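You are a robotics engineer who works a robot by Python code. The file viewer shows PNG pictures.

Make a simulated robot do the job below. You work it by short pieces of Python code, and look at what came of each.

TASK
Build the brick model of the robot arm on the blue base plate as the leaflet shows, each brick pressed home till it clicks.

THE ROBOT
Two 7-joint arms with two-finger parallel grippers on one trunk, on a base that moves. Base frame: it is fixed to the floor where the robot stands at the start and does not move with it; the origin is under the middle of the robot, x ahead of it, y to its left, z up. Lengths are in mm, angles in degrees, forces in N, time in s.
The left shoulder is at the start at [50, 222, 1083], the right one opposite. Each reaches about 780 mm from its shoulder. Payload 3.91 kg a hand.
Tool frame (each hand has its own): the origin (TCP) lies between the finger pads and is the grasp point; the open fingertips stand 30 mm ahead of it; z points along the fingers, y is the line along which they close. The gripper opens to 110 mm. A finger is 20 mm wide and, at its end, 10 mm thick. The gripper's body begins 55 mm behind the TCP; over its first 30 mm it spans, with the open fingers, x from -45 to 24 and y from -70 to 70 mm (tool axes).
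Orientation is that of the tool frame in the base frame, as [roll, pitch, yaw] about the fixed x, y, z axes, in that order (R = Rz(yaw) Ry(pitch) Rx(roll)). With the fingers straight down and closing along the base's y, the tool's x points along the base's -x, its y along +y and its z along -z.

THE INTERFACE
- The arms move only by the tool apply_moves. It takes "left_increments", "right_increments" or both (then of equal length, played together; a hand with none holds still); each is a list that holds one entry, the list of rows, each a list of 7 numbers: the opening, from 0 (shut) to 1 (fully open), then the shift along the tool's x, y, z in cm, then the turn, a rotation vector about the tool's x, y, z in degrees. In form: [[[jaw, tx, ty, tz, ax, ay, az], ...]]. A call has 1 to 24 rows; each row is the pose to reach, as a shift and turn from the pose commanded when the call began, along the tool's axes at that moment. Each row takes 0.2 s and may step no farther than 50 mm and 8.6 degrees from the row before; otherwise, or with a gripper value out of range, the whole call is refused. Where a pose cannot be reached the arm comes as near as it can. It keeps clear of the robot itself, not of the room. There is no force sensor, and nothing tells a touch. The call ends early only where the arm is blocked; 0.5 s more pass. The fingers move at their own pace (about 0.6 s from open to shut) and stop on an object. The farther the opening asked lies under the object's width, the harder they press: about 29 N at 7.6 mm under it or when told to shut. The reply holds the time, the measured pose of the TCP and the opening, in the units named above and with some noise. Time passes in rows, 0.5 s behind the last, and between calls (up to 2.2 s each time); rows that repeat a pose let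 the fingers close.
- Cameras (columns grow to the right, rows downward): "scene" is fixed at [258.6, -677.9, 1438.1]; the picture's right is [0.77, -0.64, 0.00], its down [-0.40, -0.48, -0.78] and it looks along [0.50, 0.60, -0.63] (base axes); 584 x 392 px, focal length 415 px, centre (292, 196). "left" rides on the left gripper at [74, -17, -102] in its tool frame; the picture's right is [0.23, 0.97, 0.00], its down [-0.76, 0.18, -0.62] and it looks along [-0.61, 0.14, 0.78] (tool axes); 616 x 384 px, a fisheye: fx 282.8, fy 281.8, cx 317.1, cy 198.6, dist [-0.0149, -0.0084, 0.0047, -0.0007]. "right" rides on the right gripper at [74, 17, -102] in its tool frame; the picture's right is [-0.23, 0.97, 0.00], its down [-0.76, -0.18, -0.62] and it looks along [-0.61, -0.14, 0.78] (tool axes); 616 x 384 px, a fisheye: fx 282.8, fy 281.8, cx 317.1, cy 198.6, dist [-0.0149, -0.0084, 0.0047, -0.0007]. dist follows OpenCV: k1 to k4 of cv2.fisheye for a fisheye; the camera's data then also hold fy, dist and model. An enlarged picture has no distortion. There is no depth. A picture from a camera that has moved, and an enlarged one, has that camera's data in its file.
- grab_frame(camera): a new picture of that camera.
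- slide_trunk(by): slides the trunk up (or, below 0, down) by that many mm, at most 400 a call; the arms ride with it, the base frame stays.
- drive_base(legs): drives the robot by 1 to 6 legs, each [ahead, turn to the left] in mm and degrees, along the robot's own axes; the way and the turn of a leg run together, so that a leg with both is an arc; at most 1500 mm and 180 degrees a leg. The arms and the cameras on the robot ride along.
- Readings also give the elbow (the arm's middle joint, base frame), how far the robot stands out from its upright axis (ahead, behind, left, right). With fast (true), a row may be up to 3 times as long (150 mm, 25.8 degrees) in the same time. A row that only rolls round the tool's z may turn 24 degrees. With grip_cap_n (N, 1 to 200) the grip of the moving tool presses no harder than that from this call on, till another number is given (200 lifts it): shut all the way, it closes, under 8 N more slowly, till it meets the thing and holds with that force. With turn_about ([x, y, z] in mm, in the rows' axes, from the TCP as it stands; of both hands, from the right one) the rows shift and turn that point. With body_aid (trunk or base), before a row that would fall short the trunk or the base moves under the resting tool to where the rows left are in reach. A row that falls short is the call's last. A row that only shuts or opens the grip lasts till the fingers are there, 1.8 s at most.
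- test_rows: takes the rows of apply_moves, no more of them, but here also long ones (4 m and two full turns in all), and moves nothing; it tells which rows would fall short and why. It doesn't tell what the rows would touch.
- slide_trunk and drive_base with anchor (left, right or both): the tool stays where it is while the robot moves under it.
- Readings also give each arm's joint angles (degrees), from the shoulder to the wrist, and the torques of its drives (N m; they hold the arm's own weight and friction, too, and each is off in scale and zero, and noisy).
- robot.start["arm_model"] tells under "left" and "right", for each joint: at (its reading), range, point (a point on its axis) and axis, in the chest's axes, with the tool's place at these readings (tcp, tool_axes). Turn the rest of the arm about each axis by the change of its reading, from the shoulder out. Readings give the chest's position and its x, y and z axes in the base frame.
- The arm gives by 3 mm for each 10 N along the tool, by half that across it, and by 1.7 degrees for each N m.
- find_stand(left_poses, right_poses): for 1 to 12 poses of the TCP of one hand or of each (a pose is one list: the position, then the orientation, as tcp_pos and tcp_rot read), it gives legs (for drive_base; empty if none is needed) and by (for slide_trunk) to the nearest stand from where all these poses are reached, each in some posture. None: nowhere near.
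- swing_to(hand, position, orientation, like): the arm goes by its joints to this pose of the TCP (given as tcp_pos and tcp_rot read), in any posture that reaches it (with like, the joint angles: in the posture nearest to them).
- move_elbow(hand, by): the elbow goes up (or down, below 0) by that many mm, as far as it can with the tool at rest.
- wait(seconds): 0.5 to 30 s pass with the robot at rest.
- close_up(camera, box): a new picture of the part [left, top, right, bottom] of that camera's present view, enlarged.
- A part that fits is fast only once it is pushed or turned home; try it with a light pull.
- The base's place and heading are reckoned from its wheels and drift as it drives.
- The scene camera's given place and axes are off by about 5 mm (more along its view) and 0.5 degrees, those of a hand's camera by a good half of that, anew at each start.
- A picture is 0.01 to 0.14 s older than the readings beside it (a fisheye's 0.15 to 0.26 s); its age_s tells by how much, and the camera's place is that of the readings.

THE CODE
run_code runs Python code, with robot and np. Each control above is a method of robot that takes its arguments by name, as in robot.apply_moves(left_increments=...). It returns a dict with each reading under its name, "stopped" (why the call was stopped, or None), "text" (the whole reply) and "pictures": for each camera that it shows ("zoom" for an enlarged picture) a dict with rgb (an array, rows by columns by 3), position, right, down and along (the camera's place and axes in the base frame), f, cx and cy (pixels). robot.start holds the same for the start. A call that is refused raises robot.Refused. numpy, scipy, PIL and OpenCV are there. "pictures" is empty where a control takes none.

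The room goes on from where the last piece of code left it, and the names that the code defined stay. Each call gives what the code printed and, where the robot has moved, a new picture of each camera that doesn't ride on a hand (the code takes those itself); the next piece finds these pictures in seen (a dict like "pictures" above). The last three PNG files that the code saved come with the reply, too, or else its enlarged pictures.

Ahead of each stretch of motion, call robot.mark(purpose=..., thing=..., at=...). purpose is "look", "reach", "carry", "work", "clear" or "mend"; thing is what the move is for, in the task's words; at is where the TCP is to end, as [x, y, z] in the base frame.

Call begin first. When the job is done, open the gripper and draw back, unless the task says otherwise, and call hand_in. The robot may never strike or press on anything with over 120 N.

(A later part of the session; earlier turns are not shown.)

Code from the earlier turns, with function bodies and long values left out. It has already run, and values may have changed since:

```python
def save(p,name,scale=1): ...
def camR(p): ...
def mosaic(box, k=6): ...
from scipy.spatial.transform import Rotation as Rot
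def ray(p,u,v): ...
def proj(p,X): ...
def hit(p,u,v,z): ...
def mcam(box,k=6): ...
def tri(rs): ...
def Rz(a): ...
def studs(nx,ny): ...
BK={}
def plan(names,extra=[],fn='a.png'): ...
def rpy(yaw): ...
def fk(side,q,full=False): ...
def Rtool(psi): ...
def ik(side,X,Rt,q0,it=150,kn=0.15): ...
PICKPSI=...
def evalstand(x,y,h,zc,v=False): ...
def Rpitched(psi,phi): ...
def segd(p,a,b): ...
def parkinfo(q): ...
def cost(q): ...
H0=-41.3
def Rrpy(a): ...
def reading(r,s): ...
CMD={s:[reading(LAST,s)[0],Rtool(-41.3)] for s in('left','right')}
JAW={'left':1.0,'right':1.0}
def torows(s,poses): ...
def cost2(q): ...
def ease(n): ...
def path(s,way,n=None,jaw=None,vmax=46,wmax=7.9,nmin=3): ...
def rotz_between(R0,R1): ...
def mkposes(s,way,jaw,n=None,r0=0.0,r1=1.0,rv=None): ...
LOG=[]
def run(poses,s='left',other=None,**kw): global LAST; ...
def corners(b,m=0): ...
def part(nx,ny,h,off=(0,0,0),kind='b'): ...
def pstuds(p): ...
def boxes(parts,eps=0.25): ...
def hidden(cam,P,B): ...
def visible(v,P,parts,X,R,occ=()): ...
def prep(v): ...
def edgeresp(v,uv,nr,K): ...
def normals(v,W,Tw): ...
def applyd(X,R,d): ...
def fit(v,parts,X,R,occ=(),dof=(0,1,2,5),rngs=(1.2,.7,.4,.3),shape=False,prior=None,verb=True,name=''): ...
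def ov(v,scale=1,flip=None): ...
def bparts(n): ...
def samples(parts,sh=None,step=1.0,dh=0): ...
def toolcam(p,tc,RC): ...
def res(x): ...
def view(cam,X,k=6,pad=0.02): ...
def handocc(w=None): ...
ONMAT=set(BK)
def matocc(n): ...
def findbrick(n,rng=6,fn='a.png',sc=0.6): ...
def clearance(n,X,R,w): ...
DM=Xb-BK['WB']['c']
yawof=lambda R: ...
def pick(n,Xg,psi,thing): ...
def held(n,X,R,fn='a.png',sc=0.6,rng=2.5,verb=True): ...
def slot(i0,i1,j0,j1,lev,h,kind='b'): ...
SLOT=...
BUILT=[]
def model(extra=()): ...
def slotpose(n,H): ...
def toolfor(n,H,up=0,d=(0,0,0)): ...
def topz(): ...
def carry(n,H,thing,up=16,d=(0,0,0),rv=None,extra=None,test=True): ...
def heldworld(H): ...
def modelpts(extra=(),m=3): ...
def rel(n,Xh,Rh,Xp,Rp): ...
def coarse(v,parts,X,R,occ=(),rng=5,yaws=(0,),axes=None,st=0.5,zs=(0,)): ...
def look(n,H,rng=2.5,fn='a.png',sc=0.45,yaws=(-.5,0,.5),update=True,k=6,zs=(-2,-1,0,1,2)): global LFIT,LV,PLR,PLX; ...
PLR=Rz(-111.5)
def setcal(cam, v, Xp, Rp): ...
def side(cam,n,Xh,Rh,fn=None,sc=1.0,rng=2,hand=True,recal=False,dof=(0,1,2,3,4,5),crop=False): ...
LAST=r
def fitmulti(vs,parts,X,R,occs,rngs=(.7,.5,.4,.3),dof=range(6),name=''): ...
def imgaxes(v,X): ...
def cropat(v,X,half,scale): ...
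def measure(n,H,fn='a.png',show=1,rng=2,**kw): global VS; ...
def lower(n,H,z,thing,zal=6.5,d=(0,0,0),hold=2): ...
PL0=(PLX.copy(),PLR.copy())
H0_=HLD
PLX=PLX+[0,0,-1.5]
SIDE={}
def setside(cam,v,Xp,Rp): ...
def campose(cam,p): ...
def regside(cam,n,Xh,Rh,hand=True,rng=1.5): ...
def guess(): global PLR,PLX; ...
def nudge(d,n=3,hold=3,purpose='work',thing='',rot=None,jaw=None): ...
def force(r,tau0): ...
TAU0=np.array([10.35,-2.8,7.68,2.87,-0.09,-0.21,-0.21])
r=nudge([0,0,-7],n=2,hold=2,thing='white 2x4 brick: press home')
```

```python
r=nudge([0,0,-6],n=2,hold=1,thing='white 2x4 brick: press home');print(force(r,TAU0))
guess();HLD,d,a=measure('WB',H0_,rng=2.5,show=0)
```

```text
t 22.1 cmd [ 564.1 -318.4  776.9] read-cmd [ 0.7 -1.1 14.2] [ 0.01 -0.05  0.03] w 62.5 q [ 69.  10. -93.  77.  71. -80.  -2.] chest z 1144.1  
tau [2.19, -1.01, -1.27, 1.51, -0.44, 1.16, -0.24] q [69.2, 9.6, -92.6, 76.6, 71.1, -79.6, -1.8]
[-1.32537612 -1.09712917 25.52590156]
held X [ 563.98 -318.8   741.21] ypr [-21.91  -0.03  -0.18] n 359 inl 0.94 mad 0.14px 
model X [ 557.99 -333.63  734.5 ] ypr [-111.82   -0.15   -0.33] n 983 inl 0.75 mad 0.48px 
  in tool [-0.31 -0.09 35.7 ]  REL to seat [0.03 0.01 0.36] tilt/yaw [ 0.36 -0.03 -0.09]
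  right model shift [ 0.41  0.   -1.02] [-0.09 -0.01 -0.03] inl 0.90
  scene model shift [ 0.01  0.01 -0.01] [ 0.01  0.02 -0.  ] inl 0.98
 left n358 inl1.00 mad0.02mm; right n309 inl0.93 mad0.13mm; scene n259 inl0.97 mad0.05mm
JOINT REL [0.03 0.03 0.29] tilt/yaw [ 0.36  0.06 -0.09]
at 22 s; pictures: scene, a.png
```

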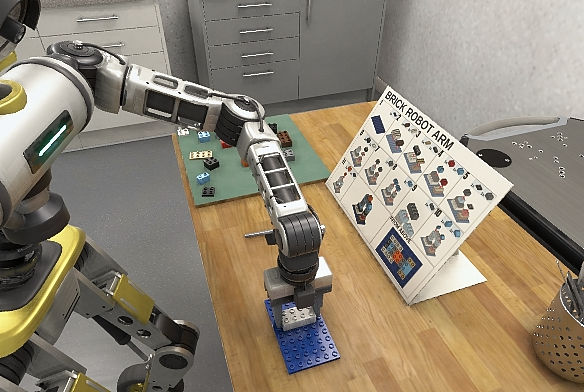

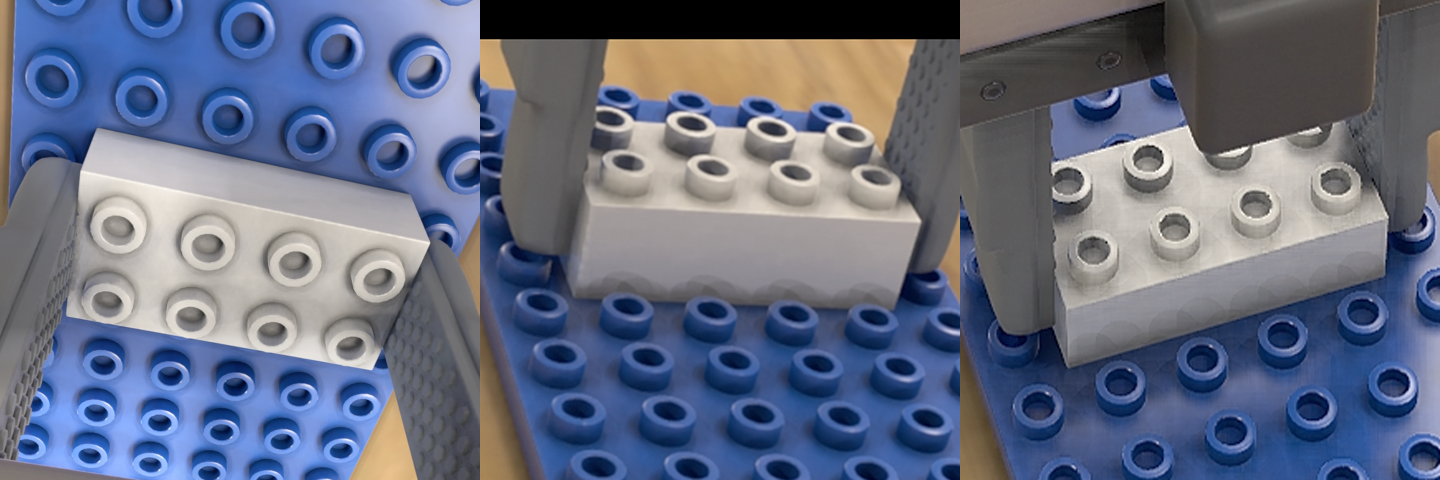

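```python
r=nudge([0,0,-7],n=2,hold=1,thing='white 2x4 brick: press home');print(force(r,TAU0))
guess();HLD,d,a=measure('WB',H0_,rng=2.5,show=0,fn=None)
save(cropat(VS[1],LFIT[0]+[0,0,4],48,1000),'a.png')
```

```text
t 22.8 cmd [ 564.1 -318.4  769.9] read-cmd [ 0.8 -1.2 21. ] [0.14 0.   0.03] w 62.5 q [ 69.   9. -92.  76.  71. -80.  -2.] chest z 1143.8  
tau [-1.23, -0.8, -5.22, 0.88, -0.96, 2.32, -0.21] q [69.1, 9.4, -92.4, 76.0, 71.3, -79.7, -2.2]
[-4.34094706 -2.56062837 38.30154518]
held X [ 563.99 -318.8   734.21] ypr [-21.9   -0.05  -0.15] n 359 inl 0.94 mad 0.13px 
model X [ 558.03 -333.64  727.66] ypr [-1.1181e+02 -1.4000e-01 -1.0000e-02] n 981 inl 0.77 mad 0.52px 
  in tool [-0.3  -0.09 35.7 ]  REL to seat [0.02 0.02 0.19] tilt/yaw [ 0.06 -0.02 -0.09]
  right model shift [ 0.64  0.19 -0.06] [-0.11  0.03 -0.  ] inl 0.93
  scene model shift [ 0.06 -0.    0.02] [ 0.01 -0.01  0.  ] inl 0.98
 left n358 inl0.99 mad0.02mm; right n309 inl0.84 mad0.14mm; scene n259 inl0.97 mad0.07mm
JOINT REL [0.03 0.04 0.11] tilt/yaw [ 0.13  0.07 -0.06]
at 23 s; pictures: scene, a.png
```

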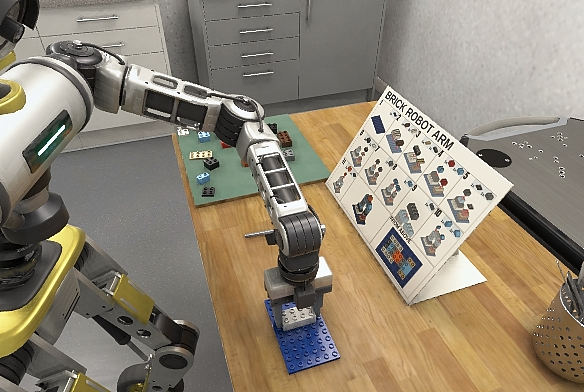

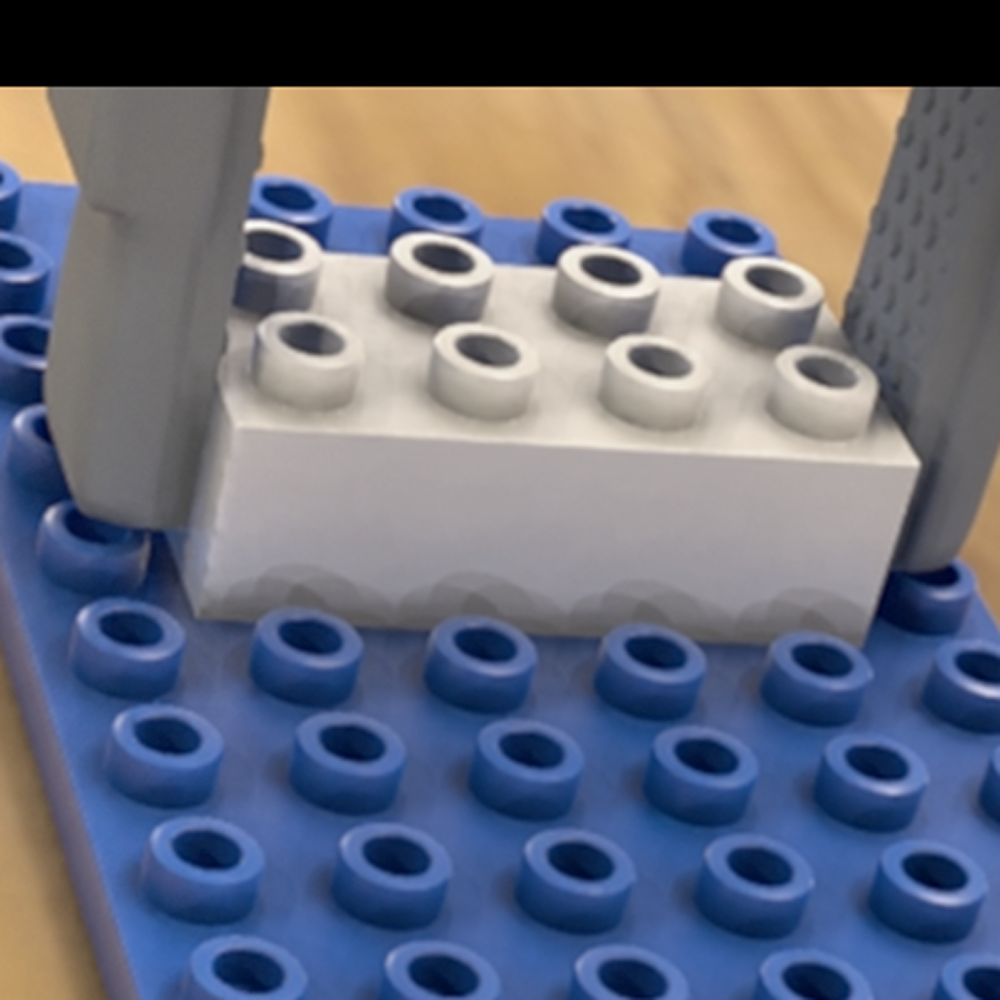

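```python
r=nudge([0,0,793.3-CMD['left'][0][2]],n=4,hold=2,thing='white 2x4 brick: light pull');print(force(r,TAU0))
PL0=(PL0[0]+[0,0,2],PL0[1]);guess();S0={k:[a.copy() for a in v] for k,v in SIDE.items()}
HLD,d,a=measure('WB',H0_,rng=2.5,show=0)
```

```text
t 24.1 cmd [ 564.1 -318.4  793.3] read-cmd [ 0.5 -1.6  0.5] [ 0.03 -0.27 -0.06] w 62.5 q [ 70.  10. -93.  78.  72. -80.  -1.] chest z 1143.1  
tau [10.57, -1.97, 7.81, 3.04, -0.08, -0.19, -0.22] q [70.3, 9.9, -93.3, 77.7, 71.9, -79.5, -0.8]
[ 1.39951308 -0.11705872 -1.16226782]
held X [ 563.98 -318.74  757.67] ypr [-2.193e+01 -2.000e-02 -1.200e-01] n 358 inl 0.94 mad 0.15px 
model X [ 558.04 -333.56  751.11] ypr [-1.1182e+02 -8.0000e-02 -9.0000e-02] n 983 inl 0.80 mad 0.32px 
  in tool [-0.26 -0.1  35.63]  REL to seat [ 0.05 -0.    0.18] tilt/yaw [ 0.11 -0.03 -0.12]
  right model shift [-2.47  1.07 -3.13] [0.   0.19 0.16] inl 0.46
  scene model shift [ 0.01 -0.02  2.79] [ 0.26 -0.02  0.07] inl 1.00
 left n358 inl1.00 mad0.01mm; right n308 inl0.19 mad0.22mm; scene n259 inl0.97 mad0.04mm
JOINT REL [0.03 0.01 0.2 ] tilt/yaw [ 0.15 -0.   -0.09]
at 24 s; pictures: scene, a.png
```

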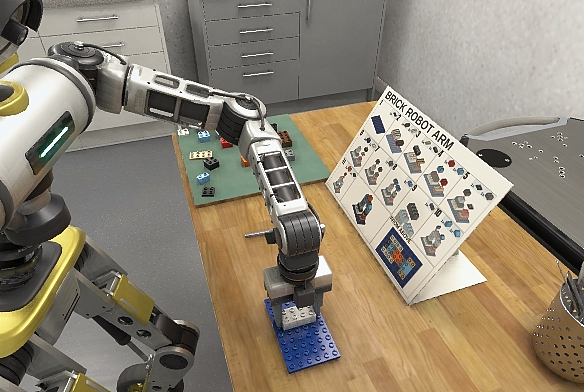

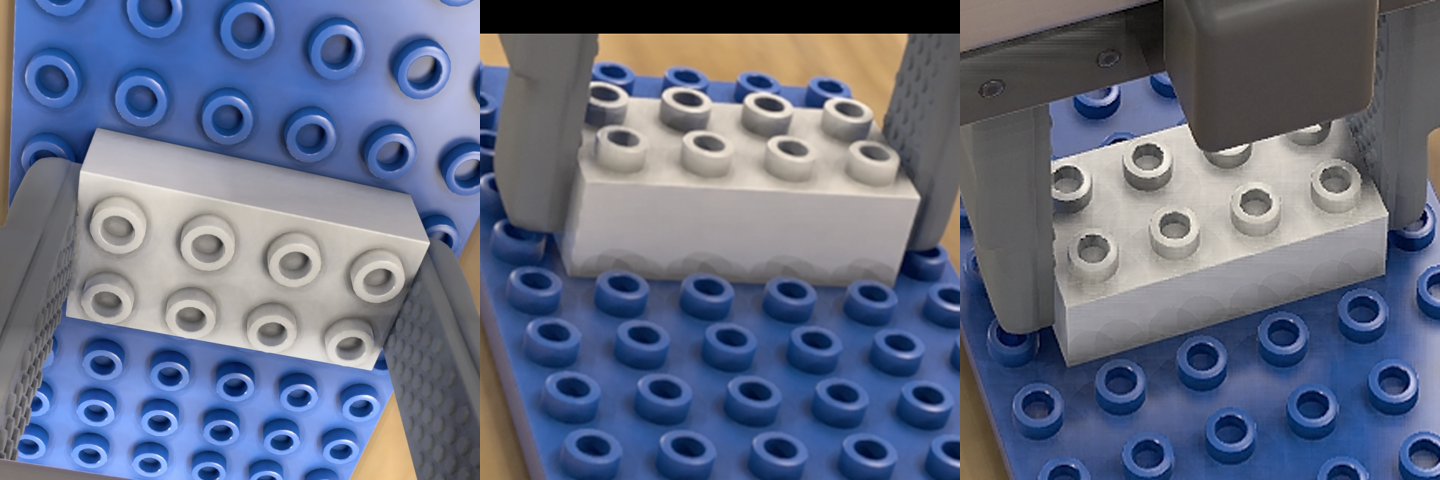

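```python
SIDE=S0;PL0=(np.array([558.0,-333.6,748.5]),Rz(-111.82))
def release(n,zcmd,w,thing,nr=3):
    global PLX,PLR
    X0,R0=CMD['left'];X1=np.array([X0[0],X0[1],zcmd])
    robot.mark(purpose='clear',thing=thing,at=list(map(float,X1)))
    ps=[(X0+(X1-X0)*u,R0,0.0) for u in np.arange(1,nr+1)/nr]+[(X1,R0,0.0),(X1,R0,w/110)]
    r=run(ps);BUILT.append(n);PLX,PLR=PL0[0].copy(),PL0[1].copy();return r
def goto(n,w,thing,psi=None,hov=36,tip=6.0,extra=None,rv=None,dx=0,hold=1):
    psi=PICKPSI[n] if psi is None else psi;Rt=Rtool(psi)
    Xt=BK[n]['c']+DM+[0,0,30+tip+hov]+Rt[:,0]*dx;X0=CMD['left'][0];j0=JAW['left']
    zc=max(topz()+30+35,X0[2]+45);z1=Xt[2]+32
    way=[X0+[0,0,38],np.r_[X0[:2]+0.12*(Xt-X0)[:2],zc+10]]+(extra or [])+[np.r_[Xt[:2]+0.12*(X0-Xt)[:2],z1+8],np.r_[Xt[:2],z1-8],(Xt,Rt)]
    ps=mkposes('left',way,lambda u:j0+(w/110-j0)*np.clip((u-.15)/.4,0,1),r0=0.06,r1=0.93,rv=rv);ps+=[ps[-1]]*min(hold,max(0,24-len(ps)))
    print(len(ps),'rows');assert len(ps)<=24
    t=robot.test_rows(left_increments=[torows('left',ps)])['text'];assert t.startswith('every row'),t
    robot.mark(purpose='reach',thing=thing,at=list(map(float,Xt)))
    return run(ps)
def checkbuilt(n,fn='b.png',cams=('right','scene')):
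    """pose of the last placed brick n relative to the rest, from the side cameras (hand away)"""
    BUILT.remove(n);R=PLR@Rz(90 if (BK[n]['nx']!=SLOT[n]['nx']) else 0);X=PLX+PLR@SLOT[n]['off']
    try:
        vs=[regside(c,n,X,R,hand=False,rng=3) for c in cams]
        for v in vs: v['ov']=[];v['show']=0
        oc=[(boxes(model(),eps=.6),PLX,PLR)];X1,R1=fitmulti(vs,bparts(n),X,R,[oc]*2)
        d,a=rel(n,X1,R1,PLX,PLR);print('PLACED',n,d.round(2),a.round(2))
    finally: BUILT.append(n)
    if fn: save(np.hstack([cropat(v,X+[0,0,4],55,500) for v in vs]),fn)
release('WB',790.0,76,'white 2x4 brick',nr=1)
goto('WA',74,'second white 2x4 brick')
Xb,Rb=findbrick('WA',rng=4);psi=yawof(Rb)-90;Xg=Xb+[0,0,36.3];print(Xg,psi,clearance('WA',Xg,Rtool(psi),74))
checkbuilt('WB')
```

```text
t 25.0 cmd [ 564.1 -318.4  790. ] read-cmd [ 0.9 -0.3  1.9] [ 0.11 -0.09  0.03] w 76.7 q [ 70.  10. -93.  77.  72. -79.  -1.] chest z 1143.2  
20 rows
t 29.3 cmd [864.9 307.2 832.7] read-cmd [-0.9 -1.7 -0.2] [-0.09  0.04  0.05] w 73.5 q [ 61.  96. -90.  70. 104. -64.  -9.] chest z 1139.9  
WA X [867.91 305.12 760.33] ypr [6.826e+01 5.000e-02 9.000e-02] n 448 inl 0.98 mad 0.10px 
  vs map [ 4.  -1.9 -1.7]
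[867.90970366 305.12189314 796.63205306] -21.742877967542057 [(5.3, 'B3A'), (8.5, 'KP2')]
  right model shift [ 0.46 -3.76 -2.23] [ 0.09  0.57 -0.13] inl 0.33
  scene model shift [-1.25 -2.98 -0.77] [-0.08  0.28 -0.39] inl 0.41
 right n388 inl0.16 mad0.15mm; scene n493 inl0.49 mad0.05mm
PLACED WB [-0.18  0.27 -0.23] [-0.15 -0.14  0.18]
at 29 s; pictures: scene, a.png, b.png
```

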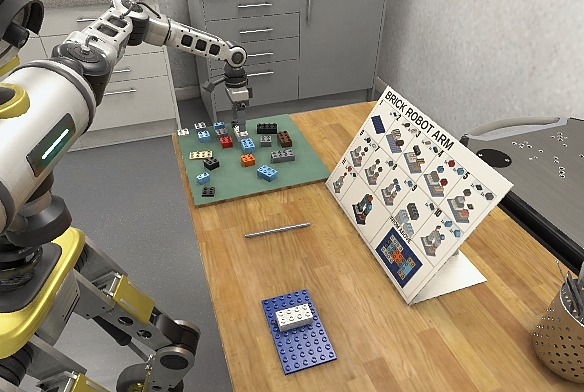

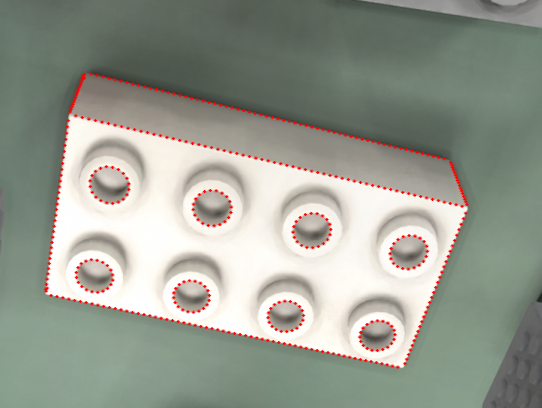

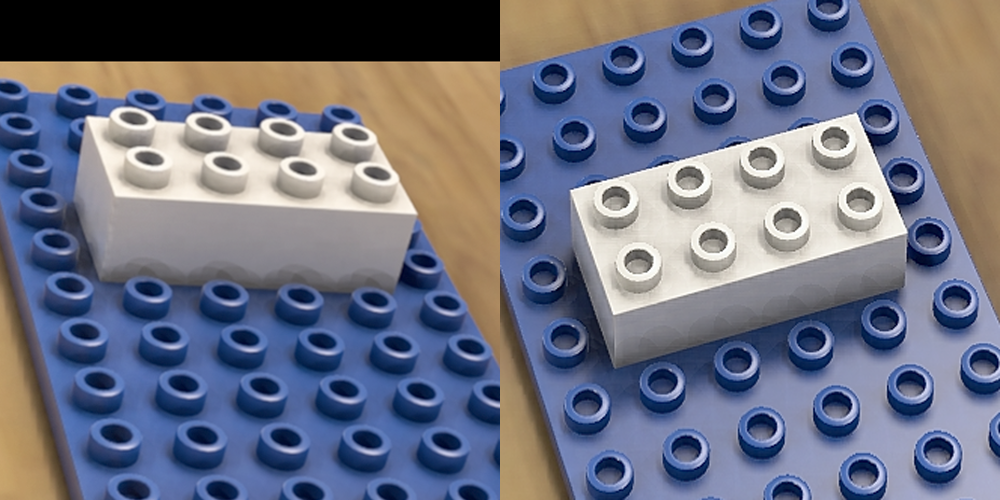

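```python
def track(fn=None,rng=8,hand=False):
    """re-find the model with the scene camera; shift PL0 and the right camera's registration accordingly"""
    global PL0,PLX,PLR
    PLX,PLR=PL0[0].copy(),PL0[1].copy()
    v=view('scene',modelpts(m=10),pad=0.005);oc=[handocc()] if hand else []
    Xp,Rp=coarse(v,model(),PLX,PLR,oc,rng=rng,yaws=np.arange(-4,4.1,1)*rng/8,st=.5 if rng>4 else .33)
    Xp,Rp=fit(v,model(),Xp,Rp,oc,rngs=(1,1,.7,.5,.4),dof=(0,1,2,5),verb=False)
    print('plate moved',(PLR.T@(Xp-PLX)).round(2),Rot.from_matrix(PLR.T@Rp).as_rotvec(degrees=True).round(2),'inl %.2f'%v['inl'])
    if fn: save(ov(v,.8),fn)
    if v['inl']<0.7: print('TRACK FAILED');return
    for c in SIDE:
        p=campose(c,{});setside(c,p,Xp,Rp)
    PL0=(Xp.copy(),Rp.copy());PLX,PLR=Xp,Rp;print('plate',Xp.round(1),round(yawof(Rp),2))
track('a.png')
checkbuilt('WB',fn=None)
X0=np.array([564.1,-318.4,790.]);print(LOG[-1][2]['text'])
```

```text
plate moved [-0.26 -6.33  0.74] [ 0.    0.   -0.36] inl 0.95
plate [ 552.2 -331.   749.2] -112.18
  right model shift [-1.89 -0.77  0.04] [ 0.31 -0.04 -0.01] inl 0.97
  scene model shift [-0.36  0.09 -0.55] [-0.09  0.12  0.02] inl 0.95
 right n389 inl0.94 mad0.09mm; scene n493 inl0.98 mad0.04mm
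PLACED WB [-0.02 -0.01  0.09] [ 0.09  0.15 -0.01]
time_s: 29.3
left_tcp_pos: [864.0, 305.5, 832.5]
left_tcp_rot: [-179.9, 0.0, 158.8]
left_grip_width: 73.5
left_joint angles: [60.9, 96.3, -90.3, 70.5, 103.8, -63.8, -8.9]
left_joint torques: [2.46, 8.67, 6.5, 0.88, -0.13, -0.1, -0.25]
left_elbow: [607.0, 342.4, 1145.8]
right_tcp_pos: [384.1, -514.0, 870.3]
right_tcp_rot: [106.8, -65.0, 128.7]
right_grip_width: 110.1
right_joint angles: [44.2, 53.0, -62.2, 58.6, -24.8, 90.0, -136.6]
right_joint torques: [14.77, 4.25, 5.2, 1.52, 1.34, 0.38, -0.08]
right_elbow: [84.1, -484.1, 1006.2]
left joints allow a turn about the tool's z of: [160.0, -180.0]
trunk travel left (down, up): [-384.0, 99.0]
robot x, y, heading: [234.4, -17.3, -41.2]
stands out: [513.0, 293.0, 724.0, 517.0]
chest position: [233.5, -22.5, 1139.9]
chest axes: [[0.751, -0.6603, 0.0], [0.6603, 0.751, 0.0], [0.0, 0.0, 1.0]]
at 29 s; pictures: a.png
```

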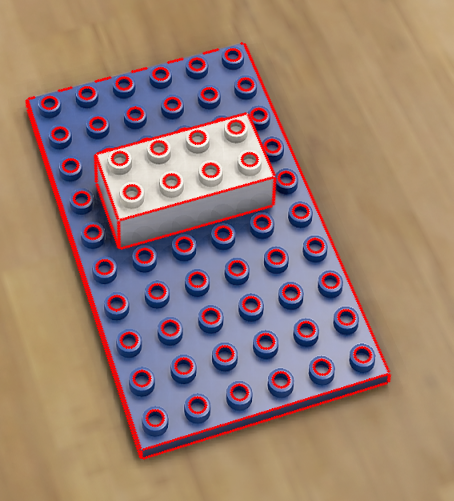

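```python
def guess():
    global PLX,PLR
    PLX=PL0[0].copy();PLR=PL0[1].copy();X,R=reading(LAST,'left');PLX[2]-=(X-CMD['left'][0])[2];PLX[:2]-=0.5*(X-CMD['left'][0])[:2]
def carry(n,H,thing,up=7.5,d=(-2.5,2,0),rv=None,extra=None,hold=2):
    global PLX,PLR
    PLX,PLR=PL0[0].copy(),PL0[1].copy()
    Xt,Rt=toolfor(n,H,up,d);Rt=Rtool(yawof(Rt)+180);X0=CMD['left'][0]
    zc=max(topz()+H[0][2]+22,Xt[2]+32);z0=max(X0[2]+62,min(zc,X0[2]+80))
    back=PLR@np.array([-3.,2.5,0])
    way=[X0+[0,0,48],np.r_[X0[:2]+0.10*(Xt-X0)[:2],z0+12]]+(extra or [])+[np.r_[Xt[:2]+0.14*(X0-Xt)[:2],zc+10]+PLR@[0,14,0],np.r_[Xt[:2],zc]+back,(Xt,Rt)]
    ps=mkposes('left',way,0.0,r0=0.08,r1=0.88,rv=rv);nn=len(ps)
    if nn+1+hold<=24: ps=mkposes('left',way,0.0,n=nn+1,r0=0.08,r1=0.88,rv=rv)
    assert len(ps)<=24,len(ps)
    t=robot.test_rows(left_increments=[torows('left',ps)])['text'];assert t.startswith('every row'),t
    k=min(hold,24-len(ps));ps+=[ps[-1]]*k
    robot.mark(purpose='carry',thing=thing,at=list(map(float,Xt)))
    ONMAT.discard(n);print(len(ps),'rows');r=run(ps)
    if k<hold:
        global LAST
        LAST=robot.wait(seconds=0.5)
    return r
PL0=(np.r_[PL0[0][:2],748.6],Rz(yawof(PL0[1])))
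Xg=Xb+[0,0,38.6];pick('WA',Xg,psi,'second white 2x4 brick')
HLD=held('WA',Xb,Rb,fn=None,rng=3)
assert 36.8<HLD[0][2]<41 and 61<LAST['left_grip_width']<64
carry('WA',HLD,'second white 2x4 brick',d=(-4.5,2,0));TAU0=np.array(LAST['left_joint torques'])
guess();HLD,d,a=measure('WA',HLD,rng=3,show=1)
```

```text
t 31.4 cmd [867.9 305.1 798.9] read-cmd [-1.   0.2 -0.2] [-0.09  0.04  0.04] w 62.6 q [ 58.  92. -94.  66. 107. -58. -11.] chest z 1139.8  
held WA X [867.9  305.13 761.88] ypr [ 6.82e+01  9.00e-02 -4.00e-02] n 361 inl 0.92 mad 0.15px 
  in tool [1.000e-02 0.000e+00 3.706e+01]
22 rows
t 36.0 cmd [ 573.8 -283.2  799.6] read-cmd [ 1.1  0.2 -0.7] [-0.15  0.17 -0.18] w 62.6 q [ 67.  18. -88.  88.  68. -84.  -0.] chest z 1140.1  
held X [ 573.86 -283.13  762.46] ypr [-22.17   0.07   0.07] n 361 inl 0.93 mad 0.15px 
model X [ 552.7  -330.69  748.57] ypr [-1.1219e+02  4.0000e-01 -2.0000e-02] n 816 inl 0.84 mad 0.39px 
  in tool [4.000e-02 3.000e-02 3.709e+01]  REL to seat [-4.12  1.63  7.13] tilt/yaw [-0.05 -0.32  0.01]
  right model shift [ 0.51 -0.08  0.38] [-0.07 -0.03  0.02] inl 0.94
  scene model shift [ 0.17 -0.08  0.23] [ 0.02 -0.06  0.01] inl 0.96
 left n361 inl1.00 mad0.01mm; right n284 inl0.69 mad0.17mm; scene n222 inl0.27 mad0.35mm
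JOINT REL [-4.15  1.63  7.17] tilt/yaw [-0.05 -0.33  0.02]
at 36 s; pictures: scene, a.png
```

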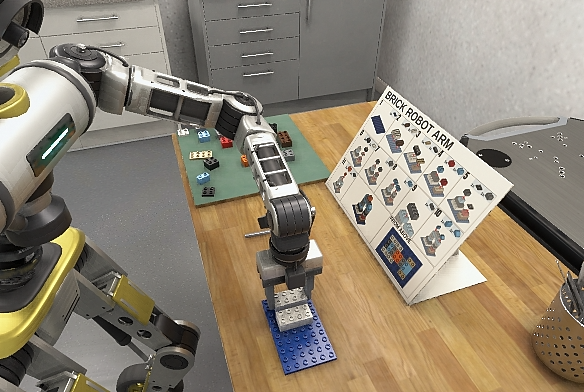

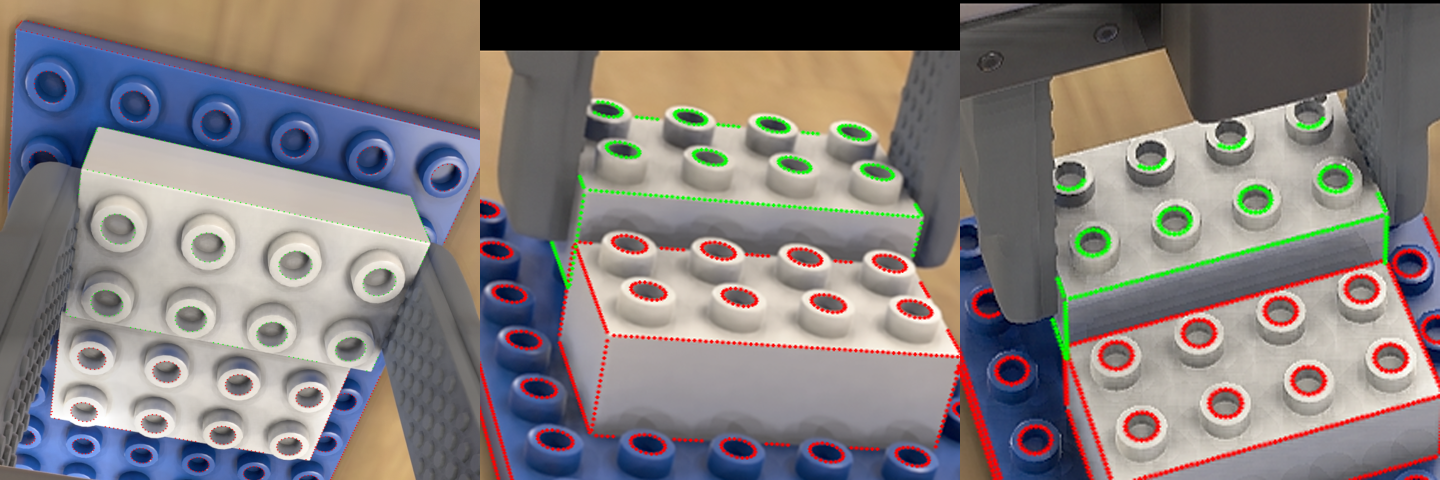

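```python
def align(d,a,thing,z=5.6,gain=1.0,hold=2,purpose='carry'):
    X0,R0=CMD['left'];piv=X0+R0@HLD[0]
    dR=Rot.from_rotvec(PLR@np.radians(-np.array(a))).as_matrix()
    X1=piv+PLR@np.array([-d[0]*gain,-d[1]*gain,z-d[2]])-dR@R0@HLD[0];rv=rotz_between(R0,dR@R0)
    ps=[(X0+(X1-X0)*u,Rot.from_rotvec(rv*u).as_matrix()@R0,0.0) for u in(.65,1)]
    robot.mark(purpose=purpose,thing=thing,at=list(map(float,X1)))
    return run(ps+[ps[-1]]*hold)
align(d,a,'second white 2x4 brick',hold=1)
guess();HLD,d,a=measure('WA',HLD,rng=2,fn=None);save(cropat(VS[1],LFIT[0],48,400),'a.png')
```

```text
t 36.7 cmd [ 570.6 -286.6  798. ] read-cmd [ 0.4  0.1 -1. ] [-0.01  0.06  0.04] w 62.6 q [ 67.  16. -88.  87.  68. -84.   0.] chest z 1140.1  
held X [ 570.76 -286.35  760.86] ypr [-22.22   0.1    0.38] n 361 inl 0.93 mad 0.15px 
model X [ 550.96 -331.72  748.98] ypr [-1.1227e+02  1.7000e-01 -1.1000e-01] n 821 inl 0.82 mad 0.33px 
  in tool [ 3.000e-02 -0.000e+00  3.709e+01]  REL to seat [-1.53  1.1   5.34] tilt/yaw [0.01 0.21 0.05]
  right model shift [-0.03 -0.05 -0.08] [-0.01  0.01  0.  ] inl 0.95
  scene model shift [-0.02  0.02 -0.07] [ 0.03 -0.03 -0.01] inl 0.94
 left n361 inl0.99 mad0.02mm; right n282 inl0.63 mad0.12mm; scene n190 inl0.25 mad0.34mm
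JOINT REL [-1.58  1.09  5.4 ] tilt/yaw [0.07 0.27 0.06]
at 37 s; pictures: scene, a.png
```

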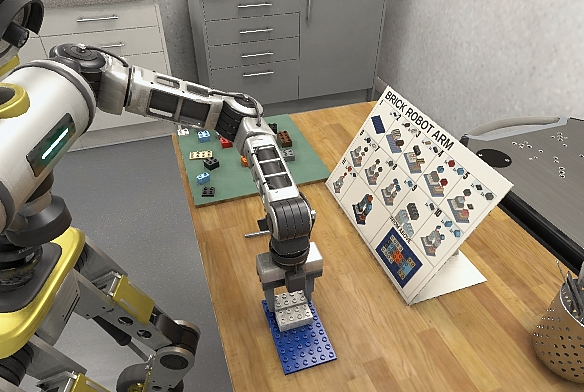

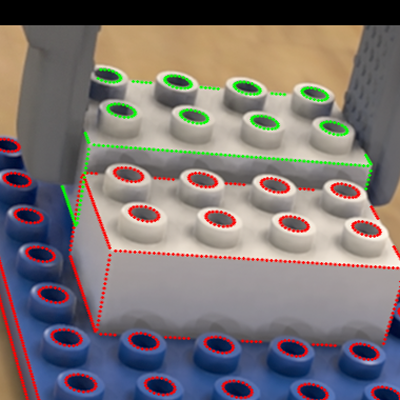

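```python
def single(v,n,Xh,Rh,rng=2):
    oc=[handocc(),(boxes(model(),eps=.6),PLX,PLR)]
    X,R=coarse(v,bparts(n),Xh,Rh,oc,rng=rng,st=.25);X,R=fit(v,bparts(n),X,R,oc,dof=(0,1,5),verb=False,rngs=(.6,.5,.4));v['ov'].pop()
    d,a=rel(n,X,R,PLX,PLR);print('   ',v['cam'],'alone (same z)',d.round(2),a.round(2),'inl %.2f'%v['inl']);return d
for v in VS[1:]: single(v,'WA',*LFIT[:2])
print([robot.grab_frame(camera=c)['pictures'][c]['age_s'] for c in('left','right','scene')])
LAST=robot.wait(seconds=0.5);print(LAST['time_s'],np.array(LAST['left_tcp_pos'])-CMD['left'][0],LAST['left_joint angles'],LAST['left_joint torques'])
guess();HLD,d,a=measure('WA',HLD,rng=2,fn=None);save(cropat(VS[1],LFIT[0],48,400),'a.png')
for v in VS[1:]: single(v,'WA',*LFIT[:2])
for c,R,r in LOG[-2:]: print(r['left_joint angles'],r['left_joint torques'])
```

```text
right alone (same z) [-1.89  1.05  5.34] [0.01 0.21 0.13] inl 0.68
    scene alone (same z) [-1.18  0.74  5.34] [0.01 0.21 0.28] inl 0.94
[0.185, 0.23, 0.042]
37.2 [ 0.16641828 -0.0426069  -0.75291902] [67.0, 16.4, -88.5, 86.6, 68.2, -84.1, 0.2] [9.93, -2.33, 7.79, 3.22, -0.09, -0.18, -0.23]
held X [ 570.77 -286.34  760.89] ypr [-22.23   0.14   0.38] n 360 inl 0.92 mad 0.23px 
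model X [ 551.8  -331.21  748.65] ypr [-112.23    0.25   -0.13] n 825 inl 0.82 mad 0.37px 
  in tool [4.000e-02 1.000e-02 3.706e+01]  REL to seat [-0.76  0.56  5.63] tilt/yaw [-0.01  0.13 -0.01]
  right model shift [ 0.09 -0.11  0.02] [-0.02 -0.03  0.  ] inl 0.95
  scene model shift [ 0.06 -0.02  0.11] [-0.01  0.   -0.  ] inl 0.94
 left n361 inl1.00 mad0.02mm; right n282 inl0.78 mad0.16mm; scene n189 inl0.92 mad0.06mm
JOINT REL [-0.78  0.59  5.62] tilt/yaw [0.08 0.19 0.04]
    right alone (same z) [-0.66  0.55  5.63] [-0.01  0.13 -0.04] inl 0.71
    scene alone (same z) [-0.78  0.54  5.63] [-0.01  0.13  0.18] inl 0.95
[67.1, 17.6, -88.3, 87.6, 68.4, -83.8, -0.1] [9.75, -1.33, 7.72, 3.22, -0.04, -0.17, -0.25]
[67.0, 16.4, -88.5, 86.6, 68.2, -84.1, 0.2] [10.09, -2.58, 7.69, 3.24, -0.16, -0.19, -0.19]
at 37 s; pictures: scene, a.png
```

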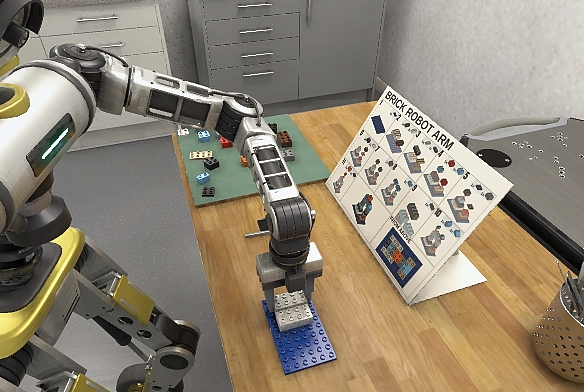

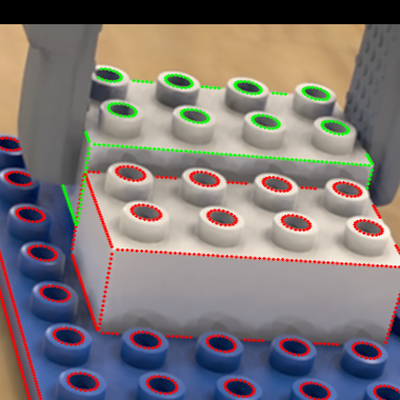

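```python
def press(d,thing,depth=21,gain=0.85,a=None):
    global ZSEAT
    X0,R0=CMD['left'];lat=PLR@np.array([-d[0],-d[1],0])*gain;up=np.array([0,0,1.]);ZSEAT=X0[2]-d[2]
    zs=[max(4.8,d[2]-1.0),4.3,2.6,0.5]+list(np.linspace(0.5,-depth,int(np.ceil((depth+.5)/7.5))+1)[1:])
    ps=[(X0+lat+up*(z-d[2]),R0,0.0) for z in zs]
    robot.mark(purpose='work',thing=thing+': press home',at=list(map(float,ps[-1][0])))
    r=run(ps+[ps[-1]]*2);print('F',force(r,TAU0).round(1));return r
TAU0=np.array(LAST['left_joint torques']);PL0=(PLX.copy(),PLR.copy())
press(d,'second white 2x4 brick')
guess();HLD,d,a=measure('WA',HLD,rng=2.5,show=0)
```

```text
t 39.1 cmd [ 569.9 -287.   771.3] read-cmd [-0.4 -0.6 20.1] [-0.1   0.1   0.04] w 62.7 q [ 66.  16. -88.  85.  68. -83.  -1.] chest z 1140.0  
F [-8.4 -3.3 38.8]
held X [ 570.07 -286.6   735.29] ypr [-22.2    0.34   0.14] n 360 inl 0.93 mad 0.15px 
model X [ 552.08 -330.94  728.78] ypr [-112.06    0.26   -0.16] n 762 inl 0.81 mad 0.38px 
  in tool [ 0.2  -0.04 36.04]  REL to seat [ 0.11 -0.   -0.1 ] tilt/yaw [-0.18 -0.12 -0.13]
  right model shift [ 1.29  1.27 -1.25] [-0.17  0.06  0.07] inl 0.94
  scene model shift [ 0.39 -0.28 -0.07] [ 0.02 -0.02  0.11] inl 0.95
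 left n359 inl0.99 mad0.02mm; right n224 inl0.82 mad0.14mm; scene n180 inl0.85 mad0.11mm
JOINT REL [ 0.04 -0.    0.06] tilt/yaw [-0.12 -0.18 -0.11]
at 39 s; pictures: scene, a.png
```

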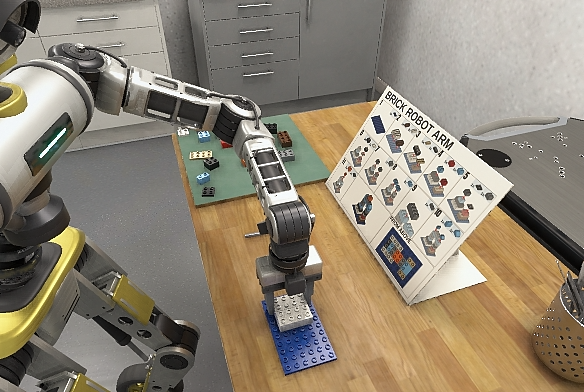

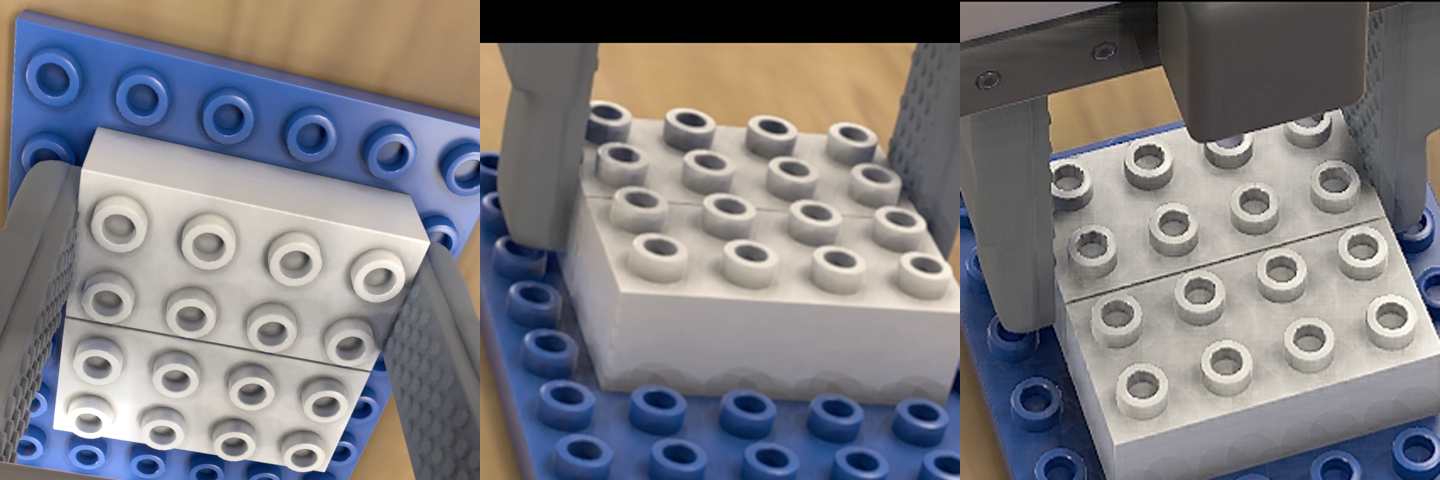

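```python
def release(n,w,thing,up=0.8,nr=3):
    global PLX,PLR
    X0,R0=CMD['left'];X1=np.array([X0[0],X0[1],ZSEAT-(HZ0-HLD[0][2])+up])
    robot.mark(purpose='clear',thing=thing,at=list(map(float,X1)))
    ps=[(X0+(X1-X0)*u,R0,0.0) for u in([.45,.85,1] if nr==3 else [.7,1])]+[(X1,R0,0.0),(X1,R0,w/110)]
    r=run(ps);BUILT.append(n);PLX,PLR=PL0[0].copy(),PL0[1].copy();return r
def goto(n,w,thing,psi=None,hov=34,tip=9.0,extra=None,rv=None,dx=0,hold=2):
    psi=PICKPSI[n] if psi is None else psi;Rt=Rtool(psi)
    Xt=BK[n]['c']+DMf(n)+[0,0,30+tip+hov]+Rt[:,0]*dx;X0=CMD['left'][0];j0=JAW['left']
    zc=max(topz()+32+30,X0[2]+45);z1=Xt[2]+28
    way=[X0+[0,0,24],X0+[0,0,48],np.r_[X0[:2]+0.14*(Xt-X0)[:2],zc+10]]+(extra or [])+[np.r_[Xt[:2]+0.12*(X0-Xt)[:2],z1+8],np.r_[Xt[:2],z1-6],(Xt,Rt)]
    ps=mkposes('left',way,lambda u:j0+(w/110-j0)*np.clip((u-.15)/.4,0,1),r0=0.08,r1=0.93,rv=rv);ps+=[ps[-1]]*min(hold,max(0,24-len(ps)))
    print(len(ps),'rows');assert len(ps)<=24
    t=robot.test_rows(left_increments=[torows('left',ps)])['text'];assert t.startswith('every row'),t
    robot.mark(purpose='reach',thing=thing,at=list(map(float,Xt)))
    return run(ps)
def DMf(n):
    c=BK[n]['c'];return np.array([1.0+(c[1]-123)*0.008,-(c[0]-727)*0.008,-0.3])
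def handocc(w=None):
    w=(LAST['left_grip_width'] if w is None else w)/2
    B=[((-10.5,w-.3,-2),(10.5,w+10.5,30.3)),((-11.5,w-.3,-60),(11.5,w+17,-2))]
    B+=[((a[0],-b[1],a[2]),(b[0],-a[1],b[2])) for a,b in B]+[((-24,-70,-120),(24,70,-54)),((-45,-22,-120),(0,22,-50))]
    return (np.array(B,float),CMD['left'][0],CMD['left'][1])
def prepick(n,w,tip=9.0,dpsi=0,dx=0,fn='a.png'):
    global DM,Xb,Rb,psi,Xg
    DM=DMf(n);Xb,Rb=findbrick(n,rng=4,fn=fn,sc=.45);DM=Xb-BK[n]['c']
    p0=yawof(CMD['left'][1])+180;psi=p0+((yawof(Rb)-p0+45)%90-45);psi=(psi+180)%360-180
    Xg=np.r_[Xb[:2],Xb[2]+30+tip]+Rtool(psi)[:,0]*dx;print('grasp',Xg.round(1),round(psi,1),clearance(n,Xg,Rtool(psi),w))
HZ0=37.06
release('WA',73,'second white 2x4 brick')
goto('BR',76,'brown 2x4 brick')
prepick('BR',76,tip=10)
track(rng=4);checkbuilt('WA')
```

```text
t 40.4 cmd [ 569.9 -287.   791.9] read-cmd [-0.4  0.1 -0.1] [0.03 0.15 0.04] w 73.5 q [ 66.  16. -88.  86.  68. -84.   0.] chest z 1138.9  
19 rows
t 44.4 cmd [948.9 190.4 834.7] read-cmd [-1.1 -0.2  1.1] [ 0.18 -0.08  0.05] w 75.6 q [ 63.  72. -75.  50.  91. -76.  -7.] chest z 1138.5  
BR X [951.29 190.01 759.5 ] ypr [6.528e+01 4.000e-02 7.500e-01] n 449 inl 0.72 mad 0.44px 
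  vs map [ 4.  -2.1 -2.5]
grasp [951.3 190.  799.5] -24.7 [(3.7, 'K4'), (25.9, 'G4')]
plate moved [-0.31 -0.32  0.32] [ 0.    0.   -0.05] inl 0.95
plate [ 551.6 -330.8  749. ] -112.28
  right model shift [-1.06 -1.37  0.89] [ 0.18 -0.07 -0.  ] inl 0.95
  scene model shift [-0.24  0.04 -0.32] [-0.04  0.1   0.02] inl 0.95
 right n302 inl0.85 mad0.10mm; scene n415 inl0.96 mad0.06mm
PLACED WA [0.09 0.   0.12] [ 0.04 -0.26 -0.07]
at 44 s; pictures: scene, a.png, b.png
```

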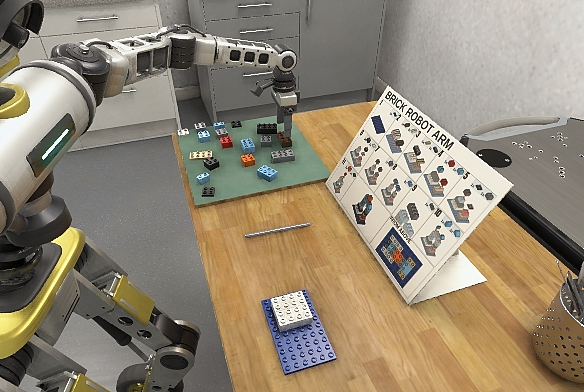

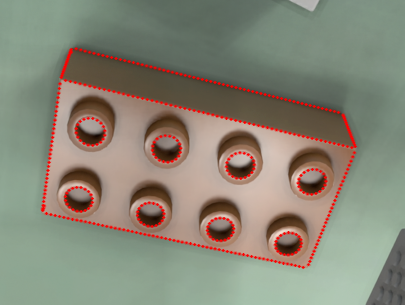

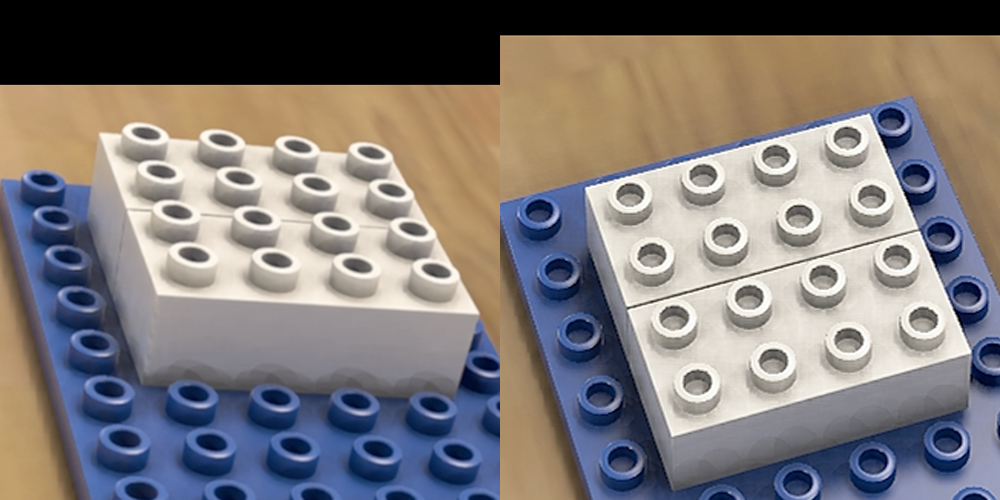

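```python
def fetch(n,thing,zr,wr,hold=3,**kw):
    global HLD,TAU0,d,a,PL0,HZ0
    pick(n,Xg,psi,thing)
    HLD=held(n,Xb+[0,0,0.8],Rb,fn=None,rng=3)
    assert zr[0]<HLD[0][2]<zr[1] and wr-3<LAST['left_grip_width']<wr+.5 and abs(HLD[0][1])<1
    PL0=(np.r_[PL0[0][:2],748.6],Rz(yawof(PL0[1])))
    carry(n,HLD,thing,hold=hold,**kw);TAU0=np.array(LAST['left_joint torques'])
    guess();HLD,d,a=measure(n,HLD,rng=3,show=1);HZ0=HLD[0][2];PL0=(PLX.copy(),PLR.copy())
    single(VS[2],n,*LFIT[:2])
Xg=Xg-Rtool(psi)[:,1]*0.8
fetch('BR','brown 2x4 brick',(37.5,42),63.5,d=(-2,1.5,0))
```

```text
t 46.7 cmd [951.  189.3 799.5] read-cmd [-0.6 -1.7  0. ] [0.08 0.18 0.02] w 62.6 q [ 59.  68. -75.  44.  92. -72. -10.] chest z 1138.5  
held BR X [950.56 189.4  760.91] ypr [6.523e+01 4.500e-01 3.000e-02] n 361 inl 0.78 mad 0.39px 
  in tool [ 0.4  -0.05 38.59]
24 rows
t 51.6 cmd [ 535.2 -374.2  801.1] read-cmd [ 0.2 -0.2 -0.4] [-0.02  0.22  0.23] w 62.6 q [ 68.  -2. -88.  63.  70. -83.  -5.] chest z 1138.8  
held X [ 535.24 -373.84  762.42] ypr [-22.42   0.64   0.07] n 360 inl 0.90 mad 0.34px 
model X [ 552.06 -331.73  749.29] ypr [-1.1239e+02  6.6000e-01 -3.0000e-02] n 971 inl 0.68 mad 0.50px 
  in tool [ 0.35 -0.09 38.67]  REL to seat [-2.81  0.48  7.25] tilt/yaw [-0.61 -0.59 -0.03]
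  right model shift [-0.03 -0.05  0.  ] [ 0.    0.01 -0.01] inl 0.90
  scene model shift [-0.28  0.13 -0.47] [ 0.06  0.05 -0.06] inl 0.94
 left n359 inl0.99 mad0.03mm; right n350 inl0.89 mad0.11mm; scene n279 inl0.54 mad0.18mm
JOINT REL [-2.84  0.5   7.2 ] tilt/yaw [-0.57 -0.42 -0.02]
    scene alone (same z) [-3.03  0.66  7.25] [-0.61 -0.59  0.12] inl 0.90
at 52 s; pictures: scene, a.png
```

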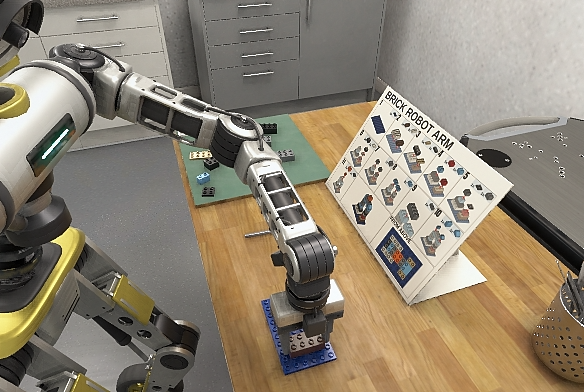

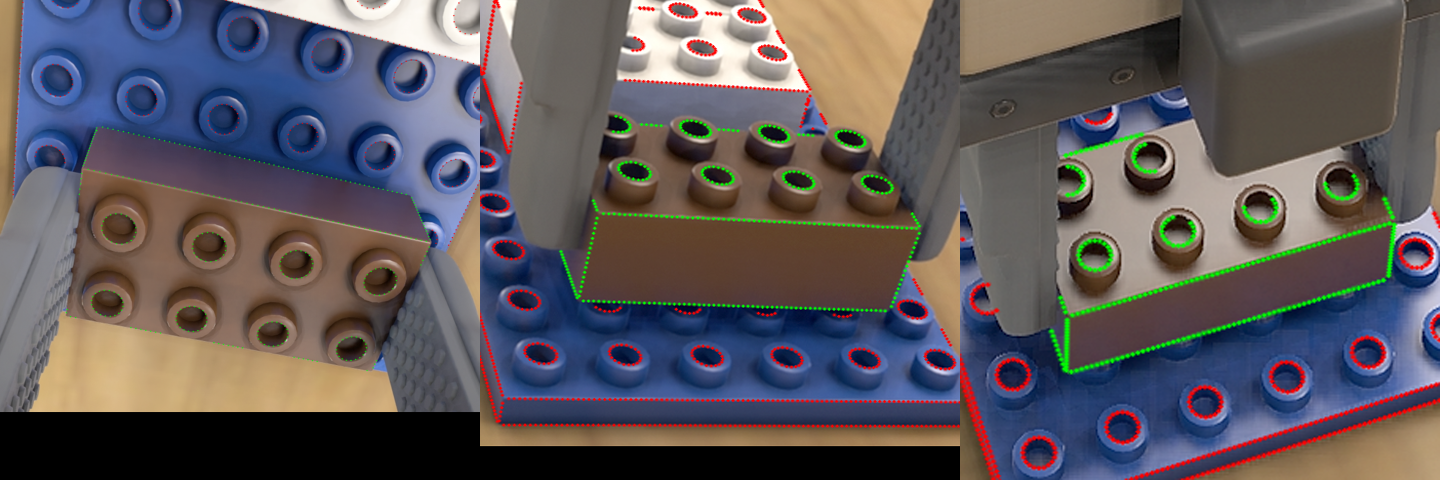

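```python
def seat(n,thing,depth=20,tol=1.15):
    global HLD,d,a,PL0,TAU0
    align(d,a,thing,hold=3,gain=1.0)
    guess();HLD,d,a=measure(n,HLD,rng=2,fn='a.png');ds=single(VS[2],n,*LFIT[:2]);PL0=(PLX.copy(),PLR.copy());TAU0=np.array(LAST['left_joint torques'])
    if np.abs(ds-d).max()<0.6: d=(d+ds)/2
    if np.abs(d[:2]).max()>tol or abs(a[2])>0.8 or not 4.3<d[2]<7.5: print('NOT ALIGNED');return
    press(d,thing,depth)
    guess();HLD,d,a=measure(n,HLD,rng=2.5,show=0)
seat('BR','brown 2x4 brick')
```

```text
t 52.7 cmd [ 533.2 -376.7  799.4] read-cmd [ 0.3  0.1 -0.2] [0.01 0.07 0.21] w 62.6 q [ 69.  -4. -88.  62.  69. -83.  -4.] chest z 1138.8  
held X [ 533.7  -376.23  760.8 ] ypr [-22.37   0.05   0.48] n 359 inl 0.92 mad 0.31px 
model X [ 552.18 -331.4   748.85] ypr [-112.43    0.45   -0.24] n 864 inl 0.67 mad 0.62px 
  in tool [ 0.37 -0.1  38.65]  REL to seat [ 0.4  -0.03  5.94] tilt/yaw [0.19 0.03 0.05]
  right model shift [-0.03  0.09 -0.12] [ 0.08  0.03 -0.  ] inl 0.90
  scene model shift [-0.13  0.16 -0.86] [ 0.12 -0.42 -0.08] inl 0.94
 left n359 inl0.99 mad0.03mm; right n350 inl0.97 mad0.11mm; scene n272 inl0.82 mad0.12mm
JOINT REL [ 0.39 -0.02  5.89] tilt/yaw [0.19 0.13 0.05]
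    scene alone (same z) [0.37 0.08 5.94] [0.19 0.03 0.1 ] inl 0.91
t 54.6 cmd [ 533.3 -376.4  773.5] read-cmd [-0.8 -0.9 18.2] [0.04 0.17 0.11] w 62.7 q [ 68.  -5. -88.  59.  68. -82.  -6.] chest z 1139.7  
F [-8.8 -2.9 32.9]
held X [ 533.98 -375.41  737.17] ypr [-22.31   0.07   0.5 ] n 361 inl 0.92 mad 0.29px 
model X [ 552.13 -330.87  731.14] ypr [-1.1221e+02  4.6000e-01 -1.0000e-02] n 861 inl 0.65 mad 0.57px 
  in tool [ 0.93 -0.11 36.37]  REL to seat [0.05 0.03 0.02] tilt/yaw [-0.06  0.04 -0.1 ]
  right model shift [ 0.97  1.17 -0.81] [-0.17  0.12  0.12] inl 0.91
  scene model shift [ 0.12 -0.01  0.08] [-0.06  0.14  0.15] inl 0.96
 left n361 inl1.00 mad0.03mm; right n304 inl0.97 mad0.09mm; scene n249 inl0.90 mad0.09mm
JOINT REL [0.01 0.04 0.02] tilt/yaw [-0.02  0.13 -0.08]
at 55 s; pictures: scene, a.png
```

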